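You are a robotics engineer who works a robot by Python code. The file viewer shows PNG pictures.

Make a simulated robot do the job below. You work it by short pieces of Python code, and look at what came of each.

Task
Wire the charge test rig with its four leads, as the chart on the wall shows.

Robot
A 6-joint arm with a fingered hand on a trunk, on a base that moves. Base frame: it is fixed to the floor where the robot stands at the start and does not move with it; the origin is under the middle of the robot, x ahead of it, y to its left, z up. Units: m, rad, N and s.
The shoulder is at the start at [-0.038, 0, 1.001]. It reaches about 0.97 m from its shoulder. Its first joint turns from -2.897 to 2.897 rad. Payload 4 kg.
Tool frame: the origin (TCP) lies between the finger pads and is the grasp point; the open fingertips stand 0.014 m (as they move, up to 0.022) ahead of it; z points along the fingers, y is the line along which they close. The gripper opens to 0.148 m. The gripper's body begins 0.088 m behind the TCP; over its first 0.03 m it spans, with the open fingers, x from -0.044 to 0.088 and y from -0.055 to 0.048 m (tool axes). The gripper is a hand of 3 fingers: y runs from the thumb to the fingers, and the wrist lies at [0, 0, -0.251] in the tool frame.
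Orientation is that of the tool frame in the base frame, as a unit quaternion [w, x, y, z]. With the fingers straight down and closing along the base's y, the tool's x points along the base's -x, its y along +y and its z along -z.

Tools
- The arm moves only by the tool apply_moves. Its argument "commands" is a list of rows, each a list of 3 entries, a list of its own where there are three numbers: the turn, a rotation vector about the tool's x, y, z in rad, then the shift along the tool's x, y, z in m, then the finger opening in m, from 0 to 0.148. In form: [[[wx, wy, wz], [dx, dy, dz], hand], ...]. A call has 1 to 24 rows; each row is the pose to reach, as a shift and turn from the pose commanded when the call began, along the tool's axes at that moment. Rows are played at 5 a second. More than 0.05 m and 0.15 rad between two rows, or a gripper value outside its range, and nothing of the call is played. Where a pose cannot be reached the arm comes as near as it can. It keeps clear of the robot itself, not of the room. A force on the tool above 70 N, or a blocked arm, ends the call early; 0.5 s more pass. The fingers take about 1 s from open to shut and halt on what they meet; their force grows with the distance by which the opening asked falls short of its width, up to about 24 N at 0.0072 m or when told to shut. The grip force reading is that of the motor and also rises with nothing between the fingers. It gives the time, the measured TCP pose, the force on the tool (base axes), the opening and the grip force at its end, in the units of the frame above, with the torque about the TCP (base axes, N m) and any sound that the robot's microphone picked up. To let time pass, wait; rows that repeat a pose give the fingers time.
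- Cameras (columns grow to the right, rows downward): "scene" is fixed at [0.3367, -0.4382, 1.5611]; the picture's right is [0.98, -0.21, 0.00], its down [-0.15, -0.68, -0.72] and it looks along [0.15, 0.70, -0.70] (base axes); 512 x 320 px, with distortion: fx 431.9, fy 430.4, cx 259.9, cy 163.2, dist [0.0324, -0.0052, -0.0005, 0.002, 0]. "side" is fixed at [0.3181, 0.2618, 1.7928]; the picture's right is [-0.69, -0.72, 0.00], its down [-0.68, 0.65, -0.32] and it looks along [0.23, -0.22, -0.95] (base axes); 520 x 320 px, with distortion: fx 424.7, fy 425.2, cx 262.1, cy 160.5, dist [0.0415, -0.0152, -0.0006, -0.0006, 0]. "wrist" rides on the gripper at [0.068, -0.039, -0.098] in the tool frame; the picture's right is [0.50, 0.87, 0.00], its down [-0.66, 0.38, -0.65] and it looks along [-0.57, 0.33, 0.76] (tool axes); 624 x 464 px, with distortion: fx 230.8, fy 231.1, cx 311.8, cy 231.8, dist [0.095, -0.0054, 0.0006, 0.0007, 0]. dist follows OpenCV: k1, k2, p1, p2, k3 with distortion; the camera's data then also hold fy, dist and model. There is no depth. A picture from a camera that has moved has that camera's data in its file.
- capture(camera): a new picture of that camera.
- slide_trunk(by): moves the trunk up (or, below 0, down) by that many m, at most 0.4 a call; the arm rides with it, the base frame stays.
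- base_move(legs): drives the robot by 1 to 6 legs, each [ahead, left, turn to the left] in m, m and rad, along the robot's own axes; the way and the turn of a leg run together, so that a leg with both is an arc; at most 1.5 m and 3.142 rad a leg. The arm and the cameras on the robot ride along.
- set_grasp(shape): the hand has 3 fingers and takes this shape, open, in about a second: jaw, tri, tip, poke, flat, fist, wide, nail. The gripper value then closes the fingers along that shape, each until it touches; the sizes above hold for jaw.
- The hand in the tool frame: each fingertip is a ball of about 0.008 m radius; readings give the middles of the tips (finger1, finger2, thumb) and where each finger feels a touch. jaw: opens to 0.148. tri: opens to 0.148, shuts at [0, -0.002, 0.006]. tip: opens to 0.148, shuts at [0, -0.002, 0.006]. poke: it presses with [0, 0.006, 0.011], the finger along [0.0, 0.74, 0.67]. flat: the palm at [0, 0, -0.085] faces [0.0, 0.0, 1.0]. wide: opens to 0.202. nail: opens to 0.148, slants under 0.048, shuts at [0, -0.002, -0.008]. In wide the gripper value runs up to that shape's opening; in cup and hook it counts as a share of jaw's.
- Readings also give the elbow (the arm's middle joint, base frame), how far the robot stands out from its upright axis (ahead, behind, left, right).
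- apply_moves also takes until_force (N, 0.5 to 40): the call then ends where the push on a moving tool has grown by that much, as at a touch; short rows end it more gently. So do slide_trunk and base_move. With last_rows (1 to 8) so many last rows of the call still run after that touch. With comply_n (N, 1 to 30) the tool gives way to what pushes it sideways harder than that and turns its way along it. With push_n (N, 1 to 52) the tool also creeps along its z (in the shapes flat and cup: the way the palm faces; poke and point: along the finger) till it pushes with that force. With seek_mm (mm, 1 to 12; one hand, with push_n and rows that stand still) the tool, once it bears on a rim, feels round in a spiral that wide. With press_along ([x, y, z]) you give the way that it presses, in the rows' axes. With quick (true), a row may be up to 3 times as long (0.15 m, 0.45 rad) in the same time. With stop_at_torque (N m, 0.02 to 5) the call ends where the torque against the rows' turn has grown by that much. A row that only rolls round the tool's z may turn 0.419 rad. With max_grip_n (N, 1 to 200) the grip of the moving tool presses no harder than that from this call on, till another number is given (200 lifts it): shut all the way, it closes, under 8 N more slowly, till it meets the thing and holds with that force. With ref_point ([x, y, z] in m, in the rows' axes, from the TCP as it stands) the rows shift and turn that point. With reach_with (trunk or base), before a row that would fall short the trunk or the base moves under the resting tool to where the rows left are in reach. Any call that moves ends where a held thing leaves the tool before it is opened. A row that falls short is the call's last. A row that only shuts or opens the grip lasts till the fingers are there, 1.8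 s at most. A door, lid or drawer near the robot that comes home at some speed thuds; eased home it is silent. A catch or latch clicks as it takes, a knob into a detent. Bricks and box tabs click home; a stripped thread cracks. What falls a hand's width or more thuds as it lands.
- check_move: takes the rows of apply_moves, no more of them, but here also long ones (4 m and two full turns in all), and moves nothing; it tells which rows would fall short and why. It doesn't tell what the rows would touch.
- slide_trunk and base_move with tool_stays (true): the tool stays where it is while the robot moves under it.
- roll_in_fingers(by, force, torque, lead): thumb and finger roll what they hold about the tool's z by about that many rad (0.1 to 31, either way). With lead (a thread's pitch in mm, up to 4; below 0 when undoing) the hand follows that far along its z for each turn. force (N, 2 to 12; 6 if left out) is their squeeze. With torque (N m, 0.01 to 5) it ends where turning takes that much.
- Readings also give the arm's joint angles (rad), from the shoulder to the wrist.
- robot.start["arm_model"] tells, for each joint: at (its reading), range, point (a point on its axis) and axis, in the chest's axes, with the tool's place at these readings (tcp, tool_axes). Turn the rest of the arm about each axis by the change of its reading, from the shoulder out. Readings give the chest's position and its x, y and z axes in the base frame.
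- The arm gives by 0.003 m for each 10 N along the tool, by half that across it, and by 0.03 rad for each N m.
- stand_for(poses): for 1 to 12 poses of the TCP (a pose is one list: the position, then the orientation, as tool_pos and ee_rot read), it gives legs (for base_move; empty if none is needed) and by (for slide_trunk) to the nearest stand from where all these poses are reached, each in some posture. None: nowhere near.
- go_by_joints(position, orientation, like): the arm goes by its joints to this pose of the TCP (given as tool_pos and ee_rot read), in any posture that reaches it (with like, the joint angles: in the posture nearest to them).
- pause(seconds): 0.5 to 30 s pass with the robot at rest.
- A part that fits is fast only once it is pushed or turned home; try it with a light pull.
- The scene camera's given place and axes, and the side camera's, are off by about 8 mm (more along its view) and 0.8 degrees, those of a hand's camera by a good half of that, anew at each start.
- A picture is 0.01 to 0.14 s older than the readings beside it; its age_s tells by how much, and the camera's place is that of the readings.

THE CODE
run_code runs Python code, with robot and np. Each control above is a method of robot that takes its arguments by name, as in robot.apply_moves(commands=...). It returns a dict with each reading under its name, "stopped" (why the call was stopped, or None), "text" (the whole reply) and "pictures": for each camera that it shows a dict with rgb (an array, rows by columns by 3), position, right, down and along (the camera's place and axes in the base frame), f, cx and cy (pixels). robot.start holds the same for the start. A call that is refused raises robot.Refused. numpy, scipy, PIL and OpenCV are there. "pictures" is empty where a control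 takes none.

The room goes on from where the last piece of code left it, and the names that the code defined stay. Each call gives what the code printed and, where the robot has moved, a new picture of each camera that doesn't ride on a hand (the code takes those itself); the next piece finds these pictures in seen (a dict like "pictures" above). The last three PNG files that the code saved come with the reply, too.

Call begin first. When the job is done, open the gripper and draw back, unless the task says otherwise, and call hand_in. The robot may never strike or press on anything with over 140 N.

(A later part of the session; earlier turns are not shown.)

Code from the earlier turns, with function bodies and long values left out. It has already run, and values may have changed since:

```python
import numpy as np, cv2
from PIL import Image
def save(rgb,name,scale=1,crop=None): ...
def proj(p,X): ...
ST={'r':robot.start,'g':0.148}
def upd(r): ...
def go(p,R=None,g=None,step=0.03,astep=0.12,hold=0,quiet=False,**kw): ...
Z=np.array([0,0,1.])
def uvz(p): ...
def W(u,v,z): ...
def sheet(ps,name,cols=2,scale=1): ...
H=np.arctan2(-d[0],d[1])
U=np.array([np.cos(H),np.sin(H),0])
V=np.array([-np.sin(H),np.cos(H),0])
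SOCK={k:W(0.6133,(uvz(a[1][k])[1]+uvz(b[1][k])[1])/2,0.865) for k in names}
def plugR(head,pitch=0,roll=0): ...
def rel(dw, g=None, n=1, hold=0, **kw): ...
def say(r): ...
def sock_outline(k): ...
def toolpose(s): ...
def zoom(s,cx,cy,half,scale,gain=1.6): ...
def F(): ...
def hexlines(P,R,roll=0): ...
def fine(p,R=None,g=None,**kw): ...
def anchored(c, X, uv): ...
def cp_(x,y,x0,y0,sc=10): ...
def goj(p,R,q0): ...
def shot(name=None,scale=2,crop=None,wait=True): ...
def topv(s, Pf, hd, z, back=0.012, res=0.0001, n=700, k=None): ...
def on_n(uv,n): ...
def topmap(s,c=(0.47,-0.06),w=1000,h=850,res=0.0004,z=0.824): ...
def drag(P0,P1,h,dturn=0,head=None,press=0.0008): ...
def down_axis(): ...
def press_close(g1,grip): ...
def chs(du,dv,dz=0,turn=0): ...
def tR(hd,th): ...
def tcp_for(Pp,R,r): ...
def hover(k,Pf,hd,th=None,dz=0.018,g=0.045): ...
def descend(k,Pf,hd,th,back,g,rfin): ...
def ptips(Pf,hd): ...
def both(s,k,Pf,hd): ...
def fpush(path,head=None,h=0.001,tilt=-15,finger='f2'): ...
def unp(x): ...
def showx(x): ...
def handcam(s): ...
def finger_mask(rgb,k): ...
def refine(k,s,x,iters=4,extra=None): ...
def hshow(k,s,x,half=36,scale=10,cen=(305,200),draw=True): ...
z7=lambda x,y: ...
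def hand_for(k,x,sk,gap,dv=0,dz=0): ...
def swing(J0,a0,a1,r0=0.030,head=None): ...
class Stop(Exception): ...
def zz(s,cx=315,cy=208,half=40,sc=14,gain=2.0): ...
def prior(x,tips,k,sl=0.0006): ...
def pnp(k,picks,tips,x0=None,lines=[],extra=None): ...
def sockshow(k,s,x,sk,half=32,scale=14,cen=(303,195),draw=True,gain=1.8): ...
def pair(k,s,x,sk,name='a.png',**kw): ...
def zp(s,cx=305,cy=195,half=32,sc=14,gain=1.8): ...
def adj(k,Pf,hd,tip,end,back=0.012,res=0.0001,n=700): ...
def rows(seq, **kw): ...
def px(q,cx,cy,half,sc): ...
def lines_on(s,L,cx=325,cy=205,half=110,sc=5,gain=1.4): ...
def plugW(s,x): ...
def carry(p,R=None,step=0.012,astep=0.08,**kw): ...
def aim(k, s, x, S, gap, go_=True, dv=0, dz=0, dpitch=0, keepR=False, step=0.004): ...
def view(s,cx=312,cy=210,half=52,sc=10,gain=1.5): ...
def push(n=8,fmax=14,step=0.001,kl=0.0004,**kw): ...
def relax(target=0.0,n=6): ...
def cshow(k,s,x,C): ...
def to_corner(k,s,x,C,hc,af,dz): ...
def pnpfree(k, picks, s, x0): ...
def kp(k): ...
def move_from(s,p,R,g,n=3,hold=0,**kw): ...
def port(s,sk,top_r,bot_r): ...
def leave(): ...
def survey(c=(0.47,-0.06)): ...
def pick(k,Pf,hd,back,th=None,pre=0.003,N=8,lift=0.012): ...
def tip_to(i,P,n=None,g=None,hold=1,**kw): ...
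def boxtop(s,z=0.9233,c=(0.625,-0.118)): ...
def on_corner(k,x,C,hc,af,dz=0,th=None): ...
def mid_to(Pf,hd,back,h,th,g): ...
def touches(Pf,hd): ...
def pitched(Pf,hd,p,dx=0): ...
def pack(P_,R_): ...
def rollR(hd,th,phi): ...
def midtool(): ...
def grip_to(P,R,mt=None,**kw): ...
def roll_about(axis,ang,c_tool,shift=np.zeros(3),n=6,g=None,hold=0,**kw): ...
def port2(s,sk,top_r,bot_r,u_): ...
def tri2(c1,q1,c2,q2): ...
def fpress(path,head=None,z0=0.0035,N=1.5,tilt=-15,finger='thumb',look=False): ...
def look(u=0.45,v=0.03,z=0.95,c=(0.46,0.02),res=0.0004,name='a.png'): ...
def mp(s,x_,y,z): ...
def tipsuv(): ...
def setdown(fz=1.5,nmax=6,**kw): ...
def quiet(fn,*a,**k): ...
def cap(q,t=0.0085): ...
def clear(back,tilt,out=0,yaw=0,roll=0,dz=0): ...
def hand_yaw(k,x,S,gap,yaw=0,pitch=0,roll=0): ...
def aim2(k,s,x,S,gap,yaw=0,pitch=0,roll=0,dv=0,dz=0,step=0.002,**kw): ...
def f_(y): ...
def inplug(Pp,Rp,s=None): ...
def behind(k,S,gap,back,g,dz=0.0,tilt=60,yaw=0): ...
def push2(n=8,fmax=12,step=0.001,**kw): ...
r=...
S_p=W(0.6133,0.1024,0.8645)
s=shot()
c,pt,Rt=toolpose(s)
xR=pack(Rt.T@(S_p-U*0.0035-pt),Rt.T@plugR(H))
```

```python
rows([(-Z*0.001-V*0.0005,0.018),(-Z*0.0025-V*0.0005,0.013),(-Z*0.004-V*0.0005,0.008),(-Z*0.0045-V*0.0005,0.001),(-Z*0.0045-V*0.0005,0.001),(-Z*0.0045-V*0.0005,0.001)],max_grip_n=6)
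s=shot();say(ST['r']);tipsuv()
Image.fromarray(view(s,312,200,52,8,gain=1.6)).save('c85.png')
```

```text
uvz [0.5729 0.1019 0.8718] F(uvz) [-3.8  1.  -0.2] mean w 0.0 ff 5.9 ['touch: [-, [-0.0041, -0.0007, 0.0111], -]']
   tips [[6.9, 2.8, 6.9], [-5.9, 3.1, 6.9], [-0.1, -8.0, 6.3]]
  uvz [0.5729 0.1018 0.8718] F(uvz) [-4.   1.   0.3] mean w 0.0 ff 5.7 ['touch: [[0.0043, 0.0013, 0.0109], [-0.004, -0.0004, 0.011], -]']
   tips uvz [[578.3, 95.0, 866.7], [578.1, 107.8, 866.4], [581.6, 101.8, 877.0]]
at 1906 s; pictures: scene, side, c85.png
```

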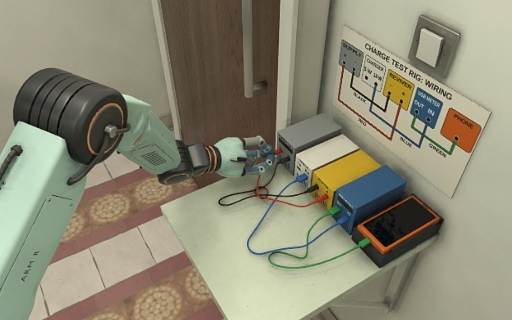

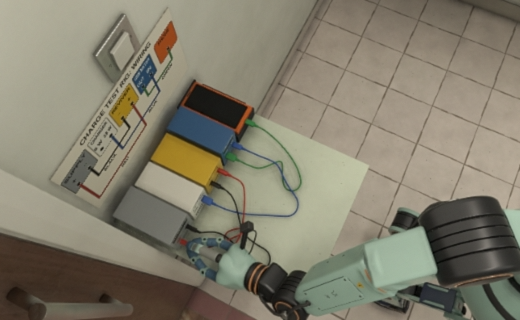

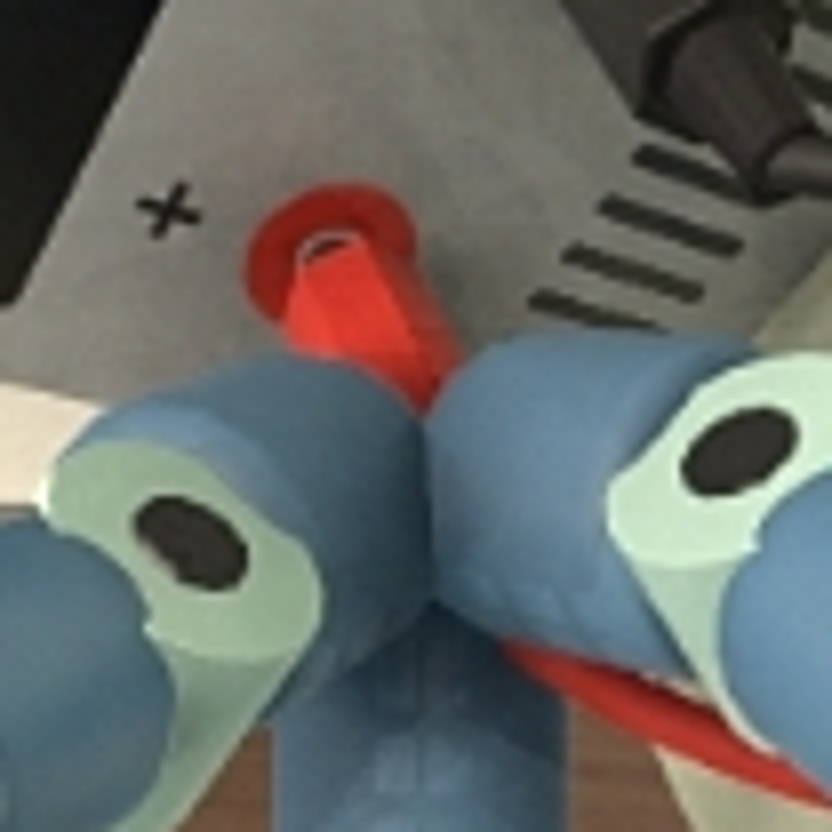

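```python
r=push(n=12,fmax=15,step=0.0009,kl=0,max_grip_n=12)
s=shot();tipsuv()
Image.fromarray(view(s,312,200,52,8,gain=1.6)).save('c86.png')
```

```text
uvz [0.5728 0.1019 0.8717] F(uvz) [-5.9  0.7  0. ] mean w 0.0 ff 12.0 ['touch: [[0.0035, 0.0016, 0.0123], -, -]']
  uvz [0.5727 0.1021 0.8718] F(uvz) [-6.9  1.   0.4] mean w 0.0 ff 12.2 ['touch: [[0.0043, 0.0022, 0.0121], -, -]']
  uvz [0.5731 0.1024 0.8717] F(uvz) [-8.7  0.7  0.1] mean w 0.0 ff 11.6 ['touch: [[0.0042, 0.0019, 0.011], [-0.0049, -0.0001, 0.012], -]']
  uvz [0.5725 0.1015 0.872 ] F(uvz) [-11.    0.9   0.2] mean w 0.0 ff 11.9 ['touch: [[0.0039, 0.0027, 0.012], [-0.0043, -0.0009, 0.0111], -]']
  uvz [0.5734 0.1024 0.8713] F(uvz) [-8.   0.8  0.5] mean w 0.0 ff 11.6 ['touch: [[0.0043, 0.0017, 0.0122], [-0.0045, -0.0001, 0.0119], -]']
  uvz [0.574  0.1027 0.871 ] F(uvz) [-8.   0.8  0.1] mean w 0.0 ff 12.5 ['touch: [[0.0036, 0.0016, 0.0123], -, -]']
  uvz [0.5764 0.1028 0.8718] F(uvz) [-7.9  1.5  0. ] mean w 0.0 ff 12.1 ['touch: [[0.0049, 0.0024, 0.012], [-0.0035, -0.0002, 0.0117], -]', 'heard: snap']
   tips uvz [[581.9, 95.9, 866.7], [581.6, 108.7, 866.4], [584.3, 103.2, 874.6]]
at 1913 s; pictures: scene, side, c86.png
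```

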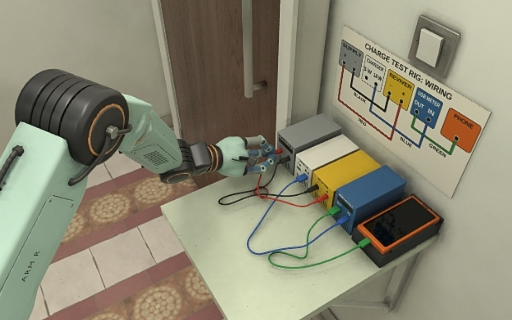

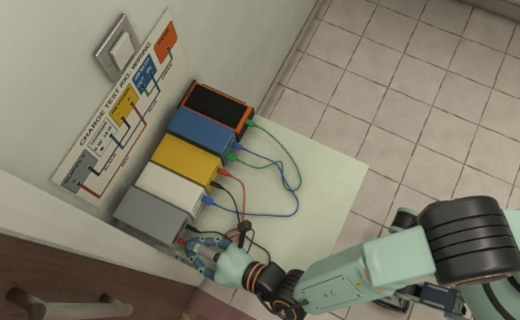

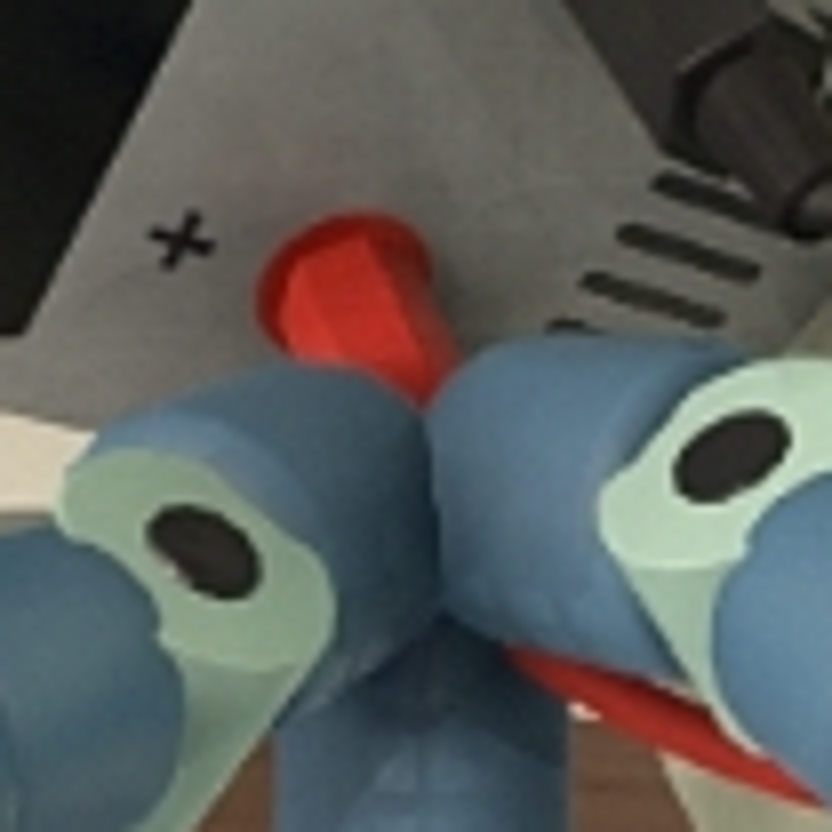

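```python
r=push2(n=7,fmax=14.5,step=0.0008)
upd(robot.pause(seconds=1.0))
s0=shot()
quiet(relax,0,8)
rows([(Z*0.001,0.008),(Z*0.003,0.014),(Z*0.004,0.016),(Z*0.004,0.016),(Z*0.004,0.016)])
s1=shot();tipsuv()
rel(Z*0.022-U*0.002,n=6)
leave()
sheet([view(s0,312,195,45,8,gain=1.6),view(s1,312,195,45,8,gain=1.6)],'c87.png')
```

```text
uvz [0.5768 0.1031 0.8715] F(uvz) [-8.1  0.8  0.6] mean w 0.0 ff 11.8 ['touch: [[0.0039, 0.0022, 0.0118], -, -]']
  uvz [0.5768 0.1031 0.8715] F(uvz) [-8.6  0.5  0.3] mean w 0.0 ff 11.7 ['touch: [[0.004, 0.0027, 0.012], -, -]']
  uvz [0.5768 0.1031 0.8718] F(uvz) [-11.1   0.8   0.1] mean w 0.0 ff 12.0 ['touch: [[0.003, 0.0014, 0.0124], [-0.0039, -0.0002, 0.0118], -]']
  uvz [0.5769 0.103  0.8717] F(uvz) [-13.2   1.2   0.5] mean w 0.0 ff 12.3 ['touch: [[0.004, 0.0018, 0.0118], [-0.0044, -0.0007, 0.0127], -]']
  uvz [0.5769 0.1031 0.872 ] F(uvz) [-14.3   0.5  -0.3] mean w 0.0 ff 12.4 ['touch: [[0.0036, 0.0018, 0.0117], [-0.0042, 0.0012, 0.0115], -]']
  uvz [0.577  0.1031 0.8719] F(uvz) [-16.4   0.7   0.3] mean w 0.0 ff 12.3 ['touch: [[0.0041, 0.0023, 0.0125], [-0.0043, 0.0015, 0.0122], -]']
  uvz [0.5769 0.1031 0.872 ] F(uvz) [-11.2   0.7  -0.2] mean w 0.0 ff 12.1   
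  uvz [0.5769 0.1031 0.8721] F(uvz) [-9.7  0.2  0. ] mean w 0.0 ff 11.8   
  uvz [0.5768 0.1032 0.8721] F(uvz) [-4.5  0.1 -0.1] mean w 0.0 ff 12.1   
  uvz [0.5763 0.1029 0.8723] F(uvz) [-2.2  0.9 -0.1] mean w 0.0 ff 11.3 []  
  uvz [0.5762 0.1029 0.8721] F(uvz) [-0.6  0.5  0.6] mean w 0.0 ff 11.8 []  
  uvz [0.5767 0.1017 0.8754] F(uvz) [ 0.2  0.4 -0.3] mean w 0.0159 ff 0.0 []
   tips [[14.0, 8.4, 4.6], [-14.1, 8.0, 6.6], [-0.3, -15.7, 5.9]]
   tips uvz [[578.0, 87.7, 865.8], [579.8, 115.9, 865.5], [587.9, 102.1, 887.8]]
  uvz [0.5745 0.1025 0.8986] F(uvz) [ 0.2 -0.5 -0.2]  w 0.0159 ff 0.0 []
  uvz [0.5639 0.1032 0.9284] F(uvz) [0.6 1.  1. ]  w 0.0159 ff 0.0 []
at 1930 s; pictures: scene, side, c87.png
```

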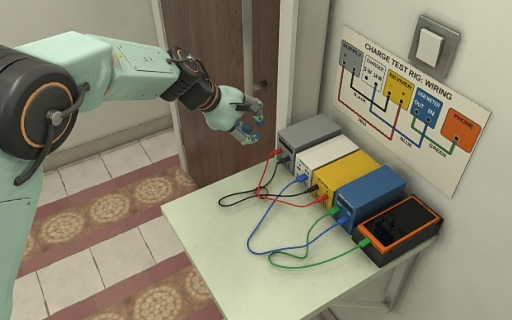

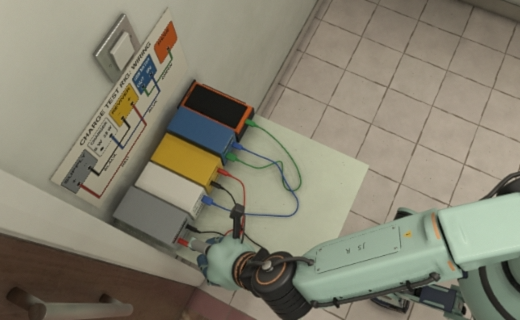

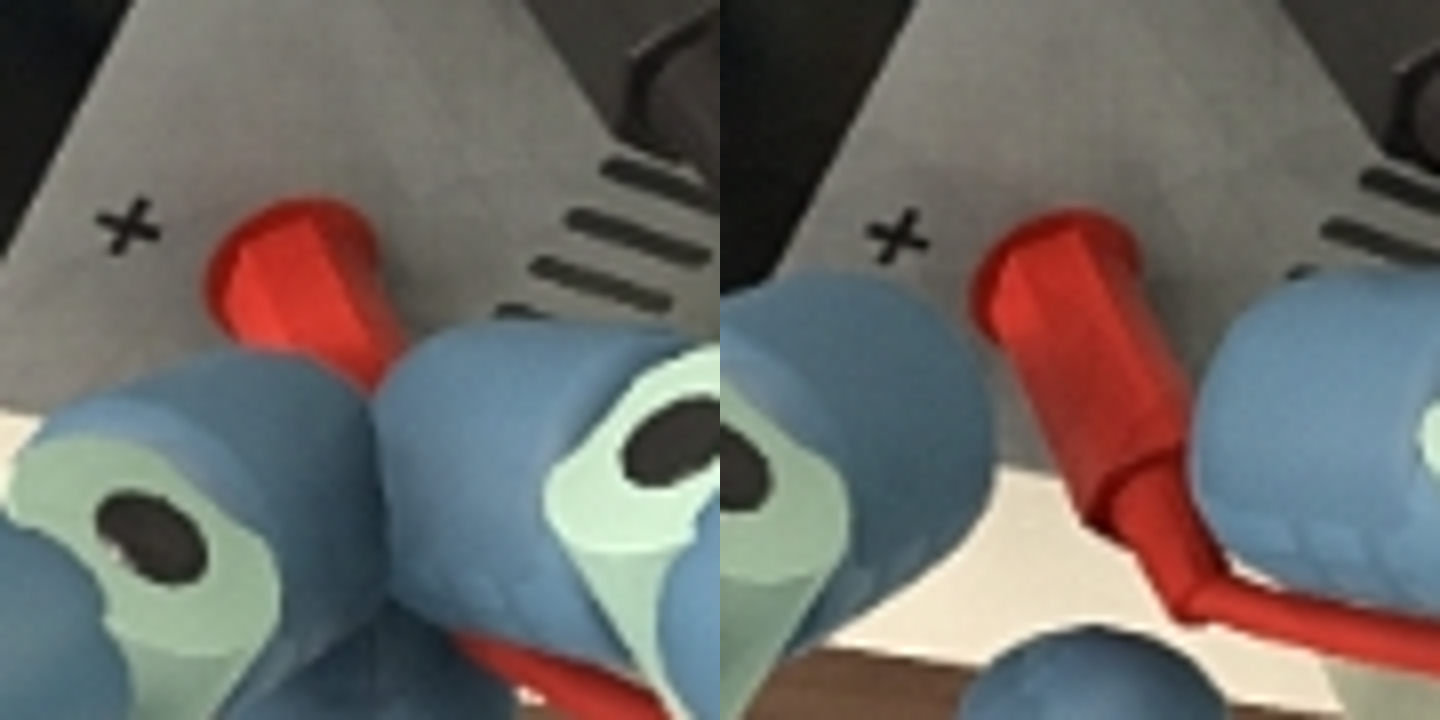

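```python
insp=[]
go(W(0.55,0.085,0.95),tR(H,np.radians(20)),g=0.05,quiet=True)
for v_ in [0.085,0.01,-0.07,-0.135]:
    go(W(0.573,v_,0.942),tR(H,np.radians(15)),g=0.085,quiet=True,step=0.015)
    insp.append(shot());print(uvz(toolpose(insp[-1])[0]['position']),F().round(1))
def plugzoom(s,sk,half=20,sc=9,gain=1.8):
    c=toolpose(s)[0];q=proj(c,np.array([SOCK[sk]-U*0.008]))[0];return zoom(s,int(q[0]),int(q[1]),half,sc,gain)
sheet([plugzoom(insp[i],sk) for i,sk in [(0,'S+'),(0,'S-'),(1,'18W'),(1,'R-'),(2,'R+'),(2,'OUT'),(3,'IN'),(3,'PH')]],'c88.png',cols=4)
sheet([i_['rgb'] for i_ in insp],'c89.png',cols=2)
```

```text
[0.5847 0.0198 1.0392] [ 0.3  0.2 -0.2]
[ 0.5845 -0.0549  1.0413] [-0.3  0.2  0.1]
[ 0.586  -0.1348  1.0388] [ 0.2 -0.   0.2]
[ 0.5875 -0.2002  1.0391] [ 0.2 -0.1  0.4]
at 1939 s; pictures: scene, side, c88.png, c89.png
```

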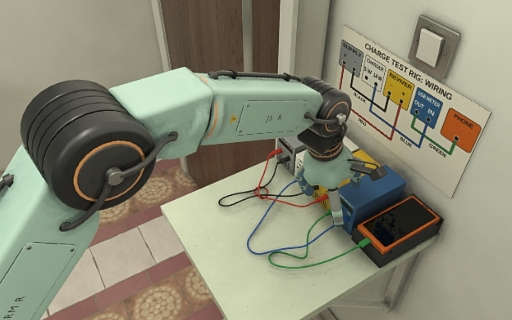

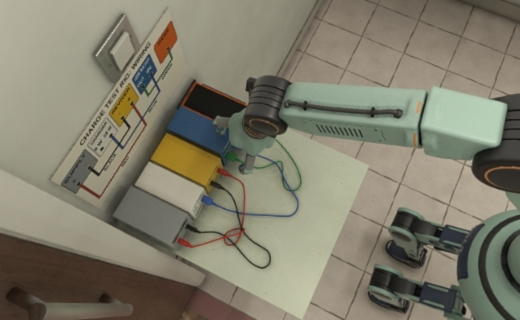

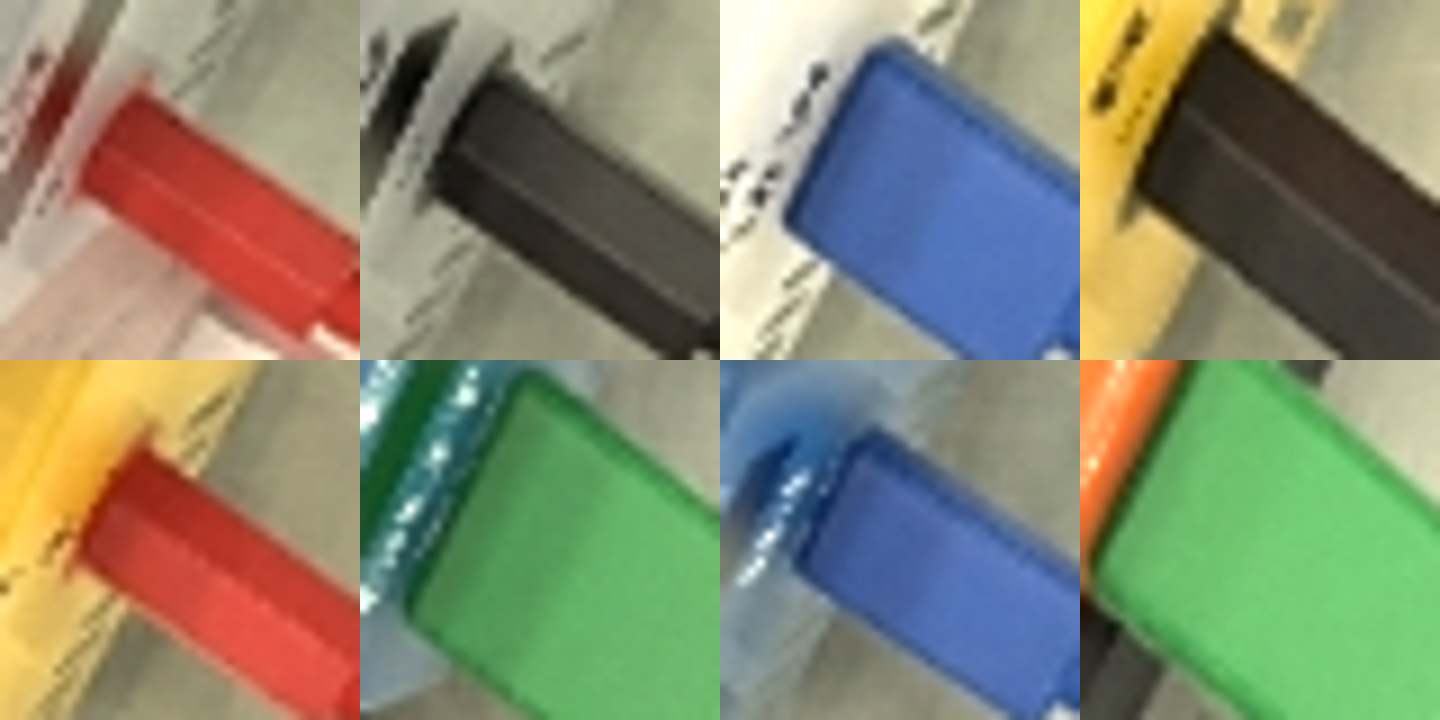

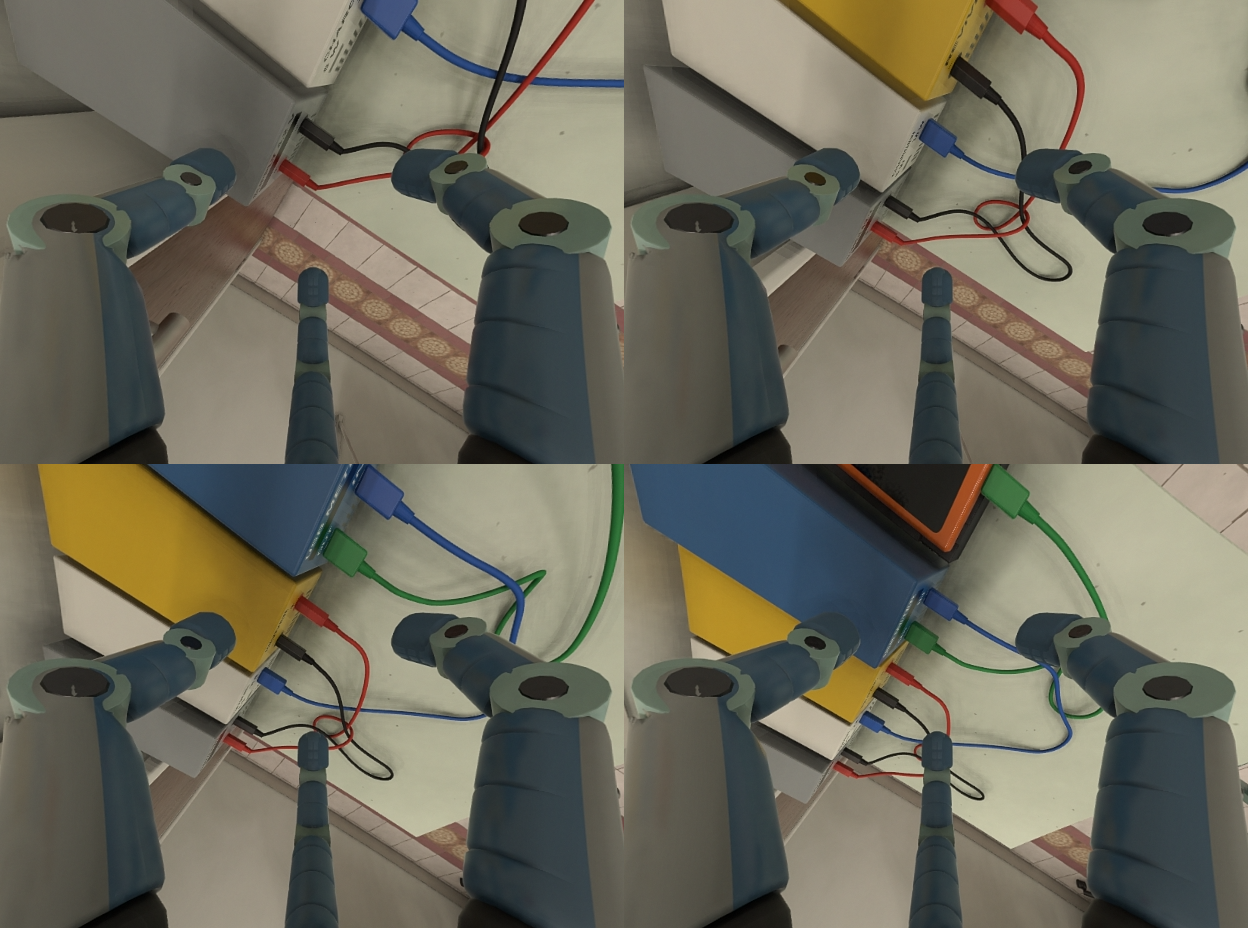

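```python
go(W(0.50,-0.08,0.97),tR(H,np.radians(25)),g=0.085,quiet=True)
go(W(0.47,0.0,0.99),tR(H-np.radians(30),np.radians(65)),g=0.148,quiet=True)
sA=shot()
c=toolpose(sA)[0]
# rectify onto the panel plane and the wall
def rect(c,u0,v0,v1,z0,z1,res):
    vs=np.arange(v0,v1,-res);zs=np.arange(z1,z0,-res);VV,ZZ=np.meshgrid(vs,zs)
    P=W(u0,0,0)[None]+VV.reshape(-1,1)*V+ZZ.reshape(-1,1)*Z
    q=proj(c,P).astype('f4');import cv2
    return cv2.remap(c['rgb'],q[:,0].reshape(VV.shape),q[:,1].reshape(VV.shape),cv2.INTER_CUBIC)
save(sA['rgb'],'c90.png',2)
sc=robot.capture(camera='scene')['pictures']['scene']
save(sc['rgb'],'c91.png',5,crop=(260,15,500,275))
```

```text
at 1942 s; pictures: scene, side, c90.png, c91.png
```

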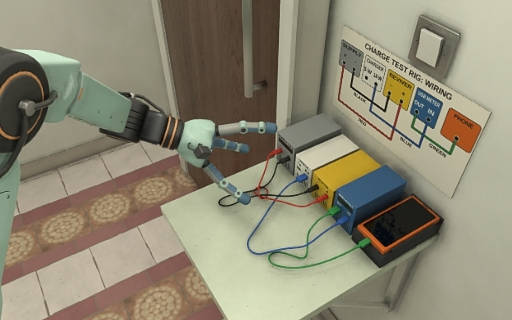

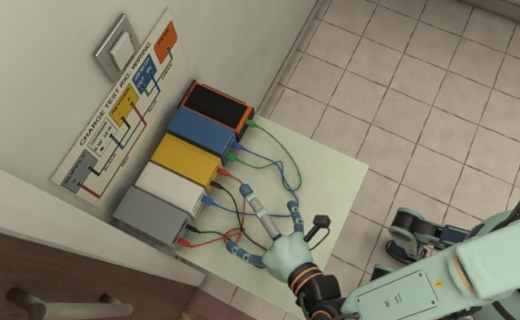

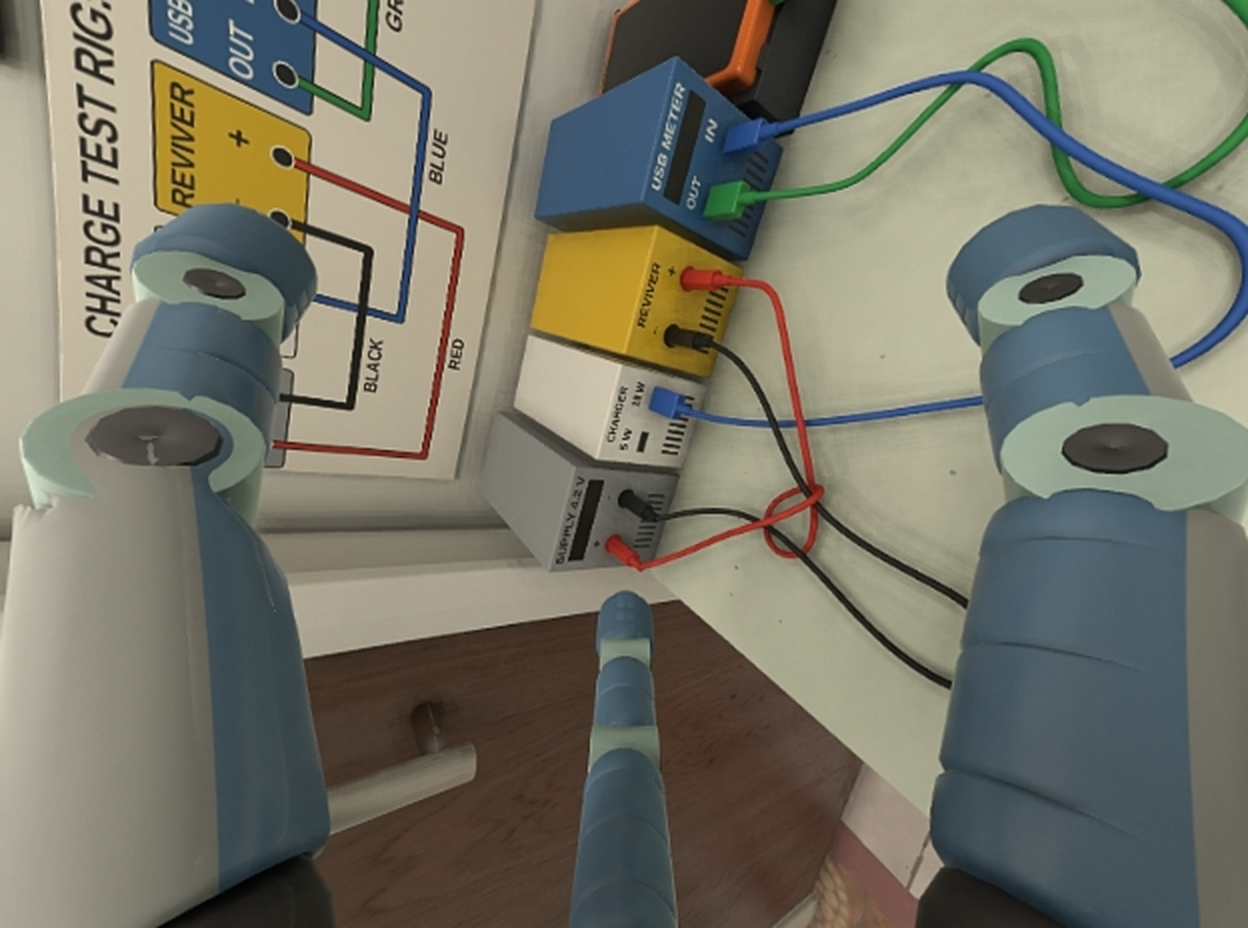

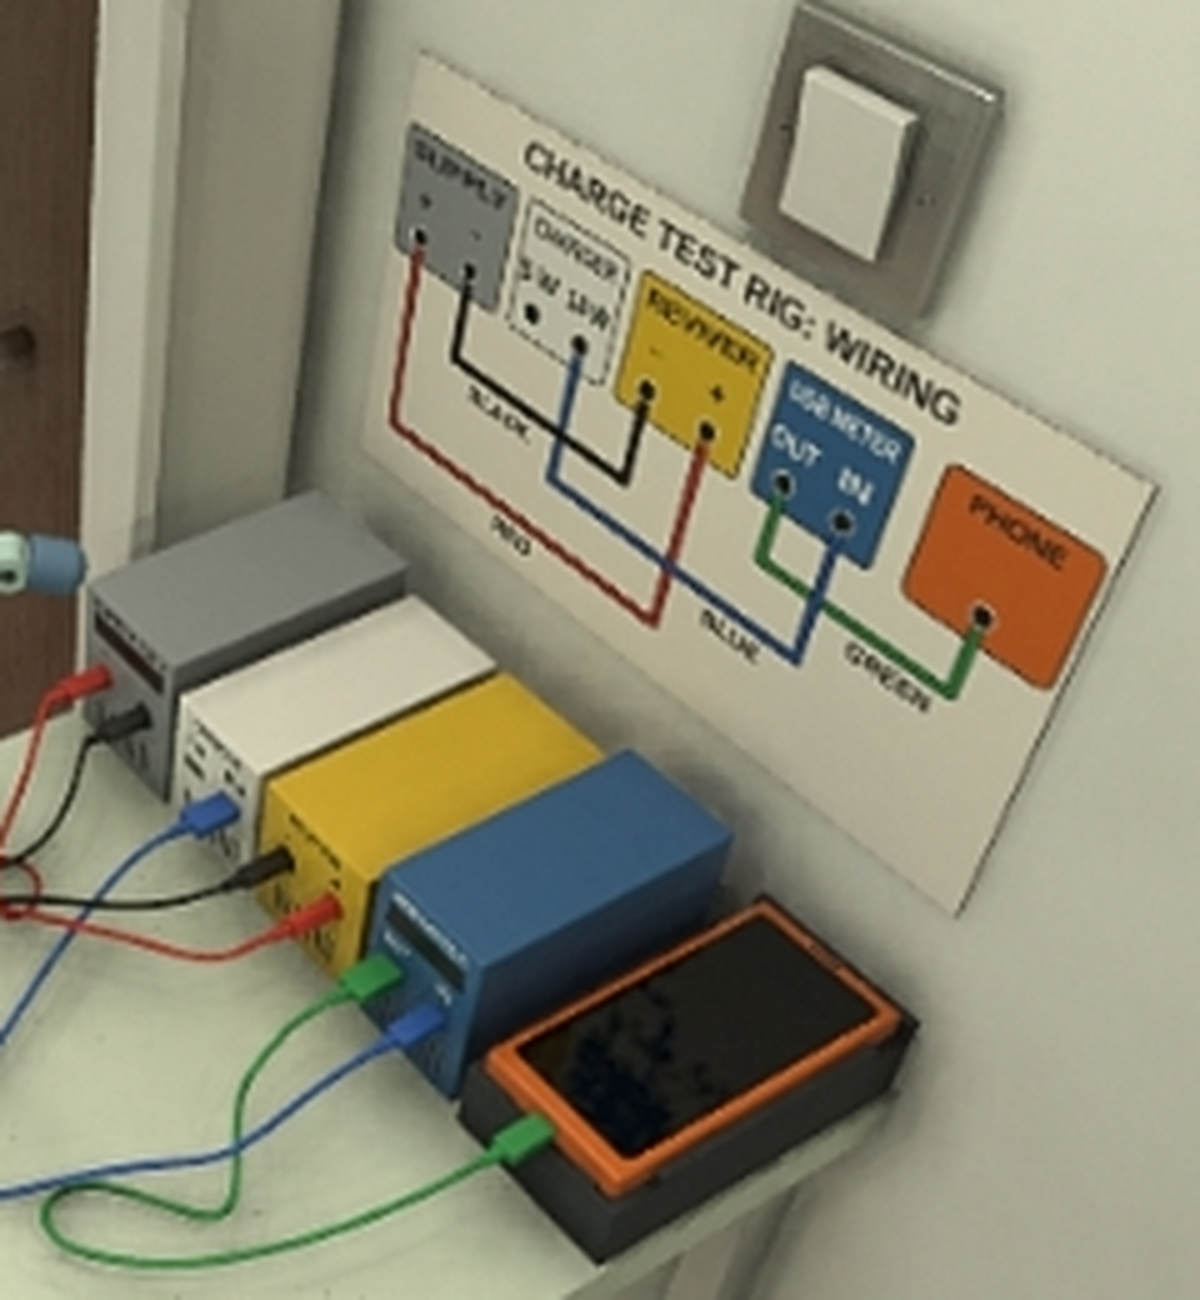

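```python
go(W(0.33,0.03,1.06),tR(H-np.radians(30),np.radians(30)),g=0.148,quiet=True)
r=upd(robot.pause(seconds=10));say(r)
sc=robot.capture(camera='scene')['pictures']['scene'];sd=robot.capture(camera='side')['pictures']['side']
a0=robot.start['pictures']['scene']['rgb'];b0=robot.start['pictures']['side']['rgb']
sheet([a0[:,150:512],sc['rgb'][:,150:512]],'c92.png',scale=2)
sheet([b0[:,30:392],sd['rgb'][:,30:392]],'c93.png',scale=2)
```

```text
uvz [0.3291 0.032  1.0605] F(uvz) [0.1 0.1 0. ] mean w 0.1479 ff 0.0 []
at 1954 s; pictures: scene, side, c92.png, c93.png
```

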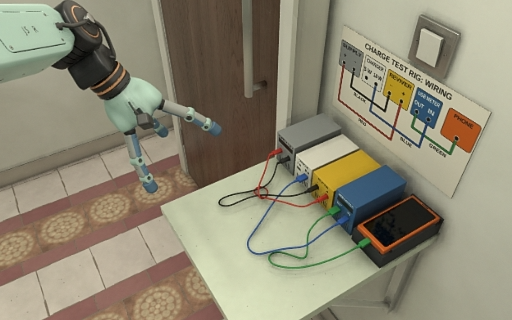

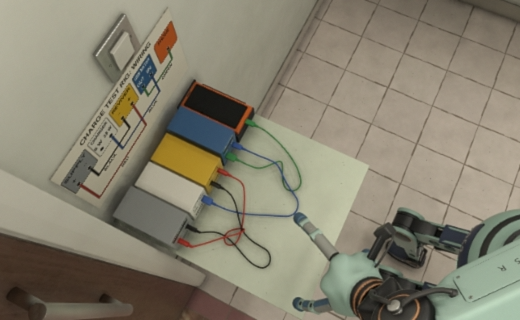

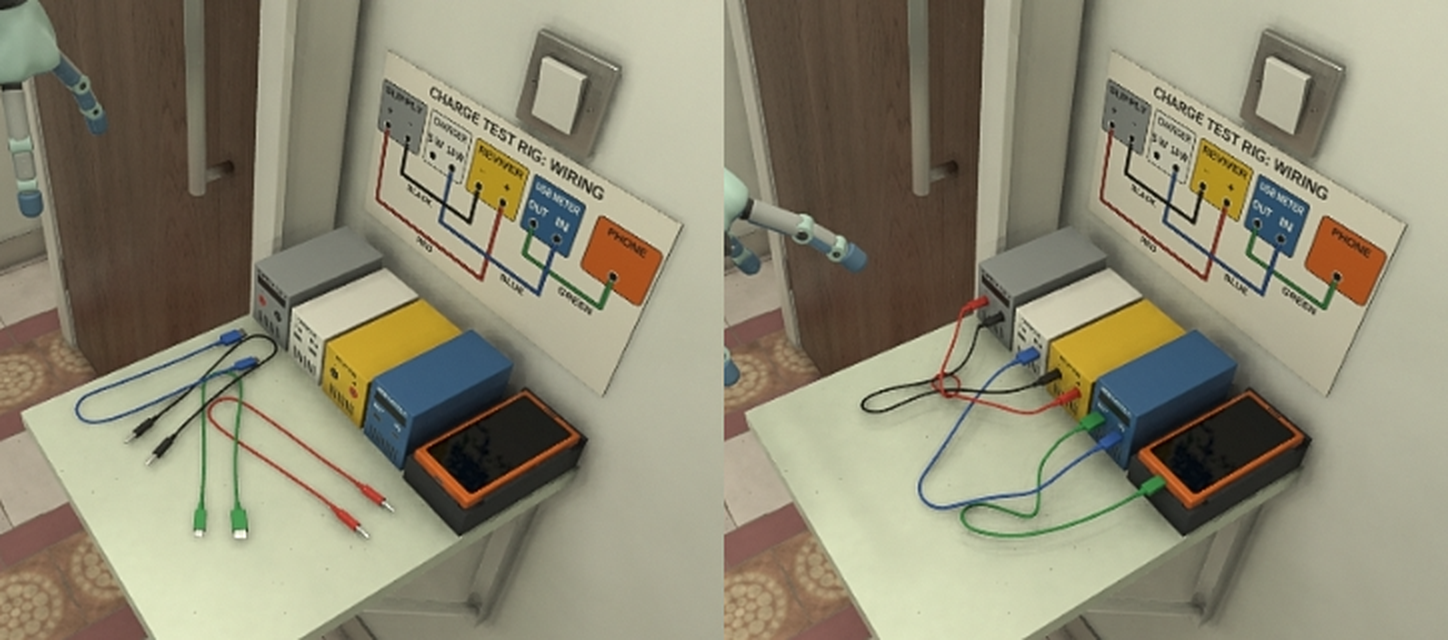

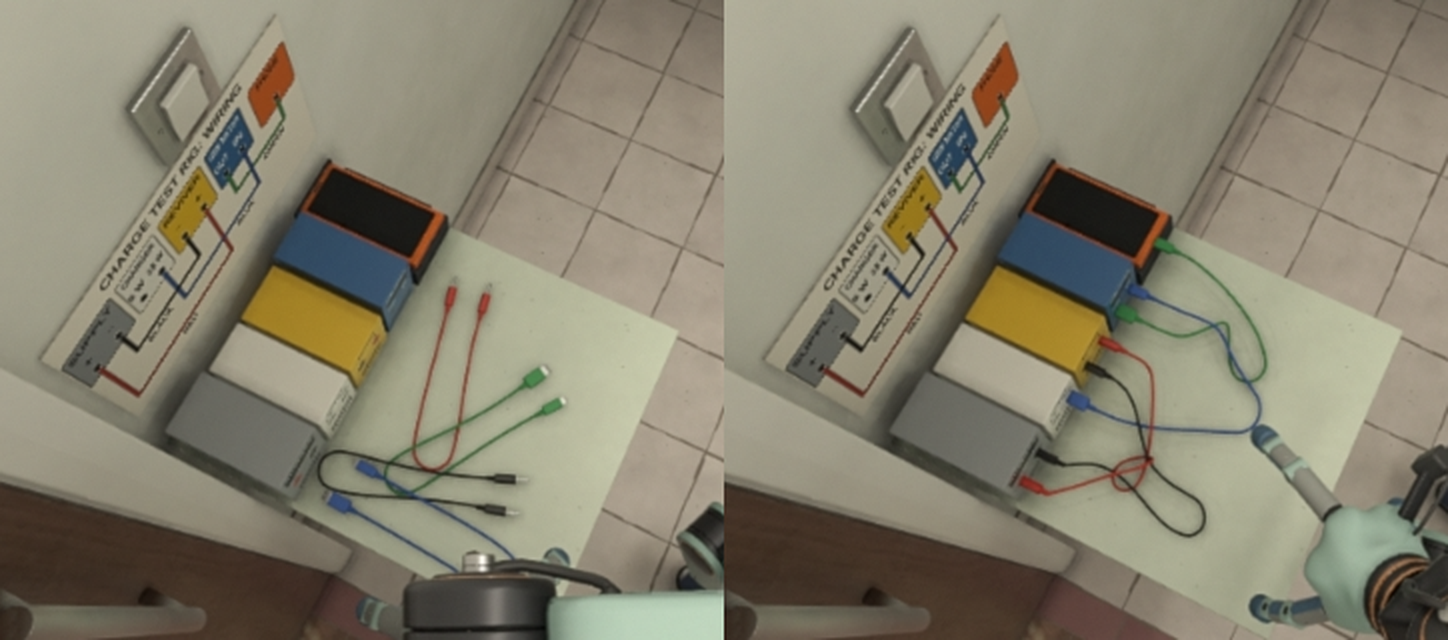

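Request:
hand_in()

```text
Handed in.
```

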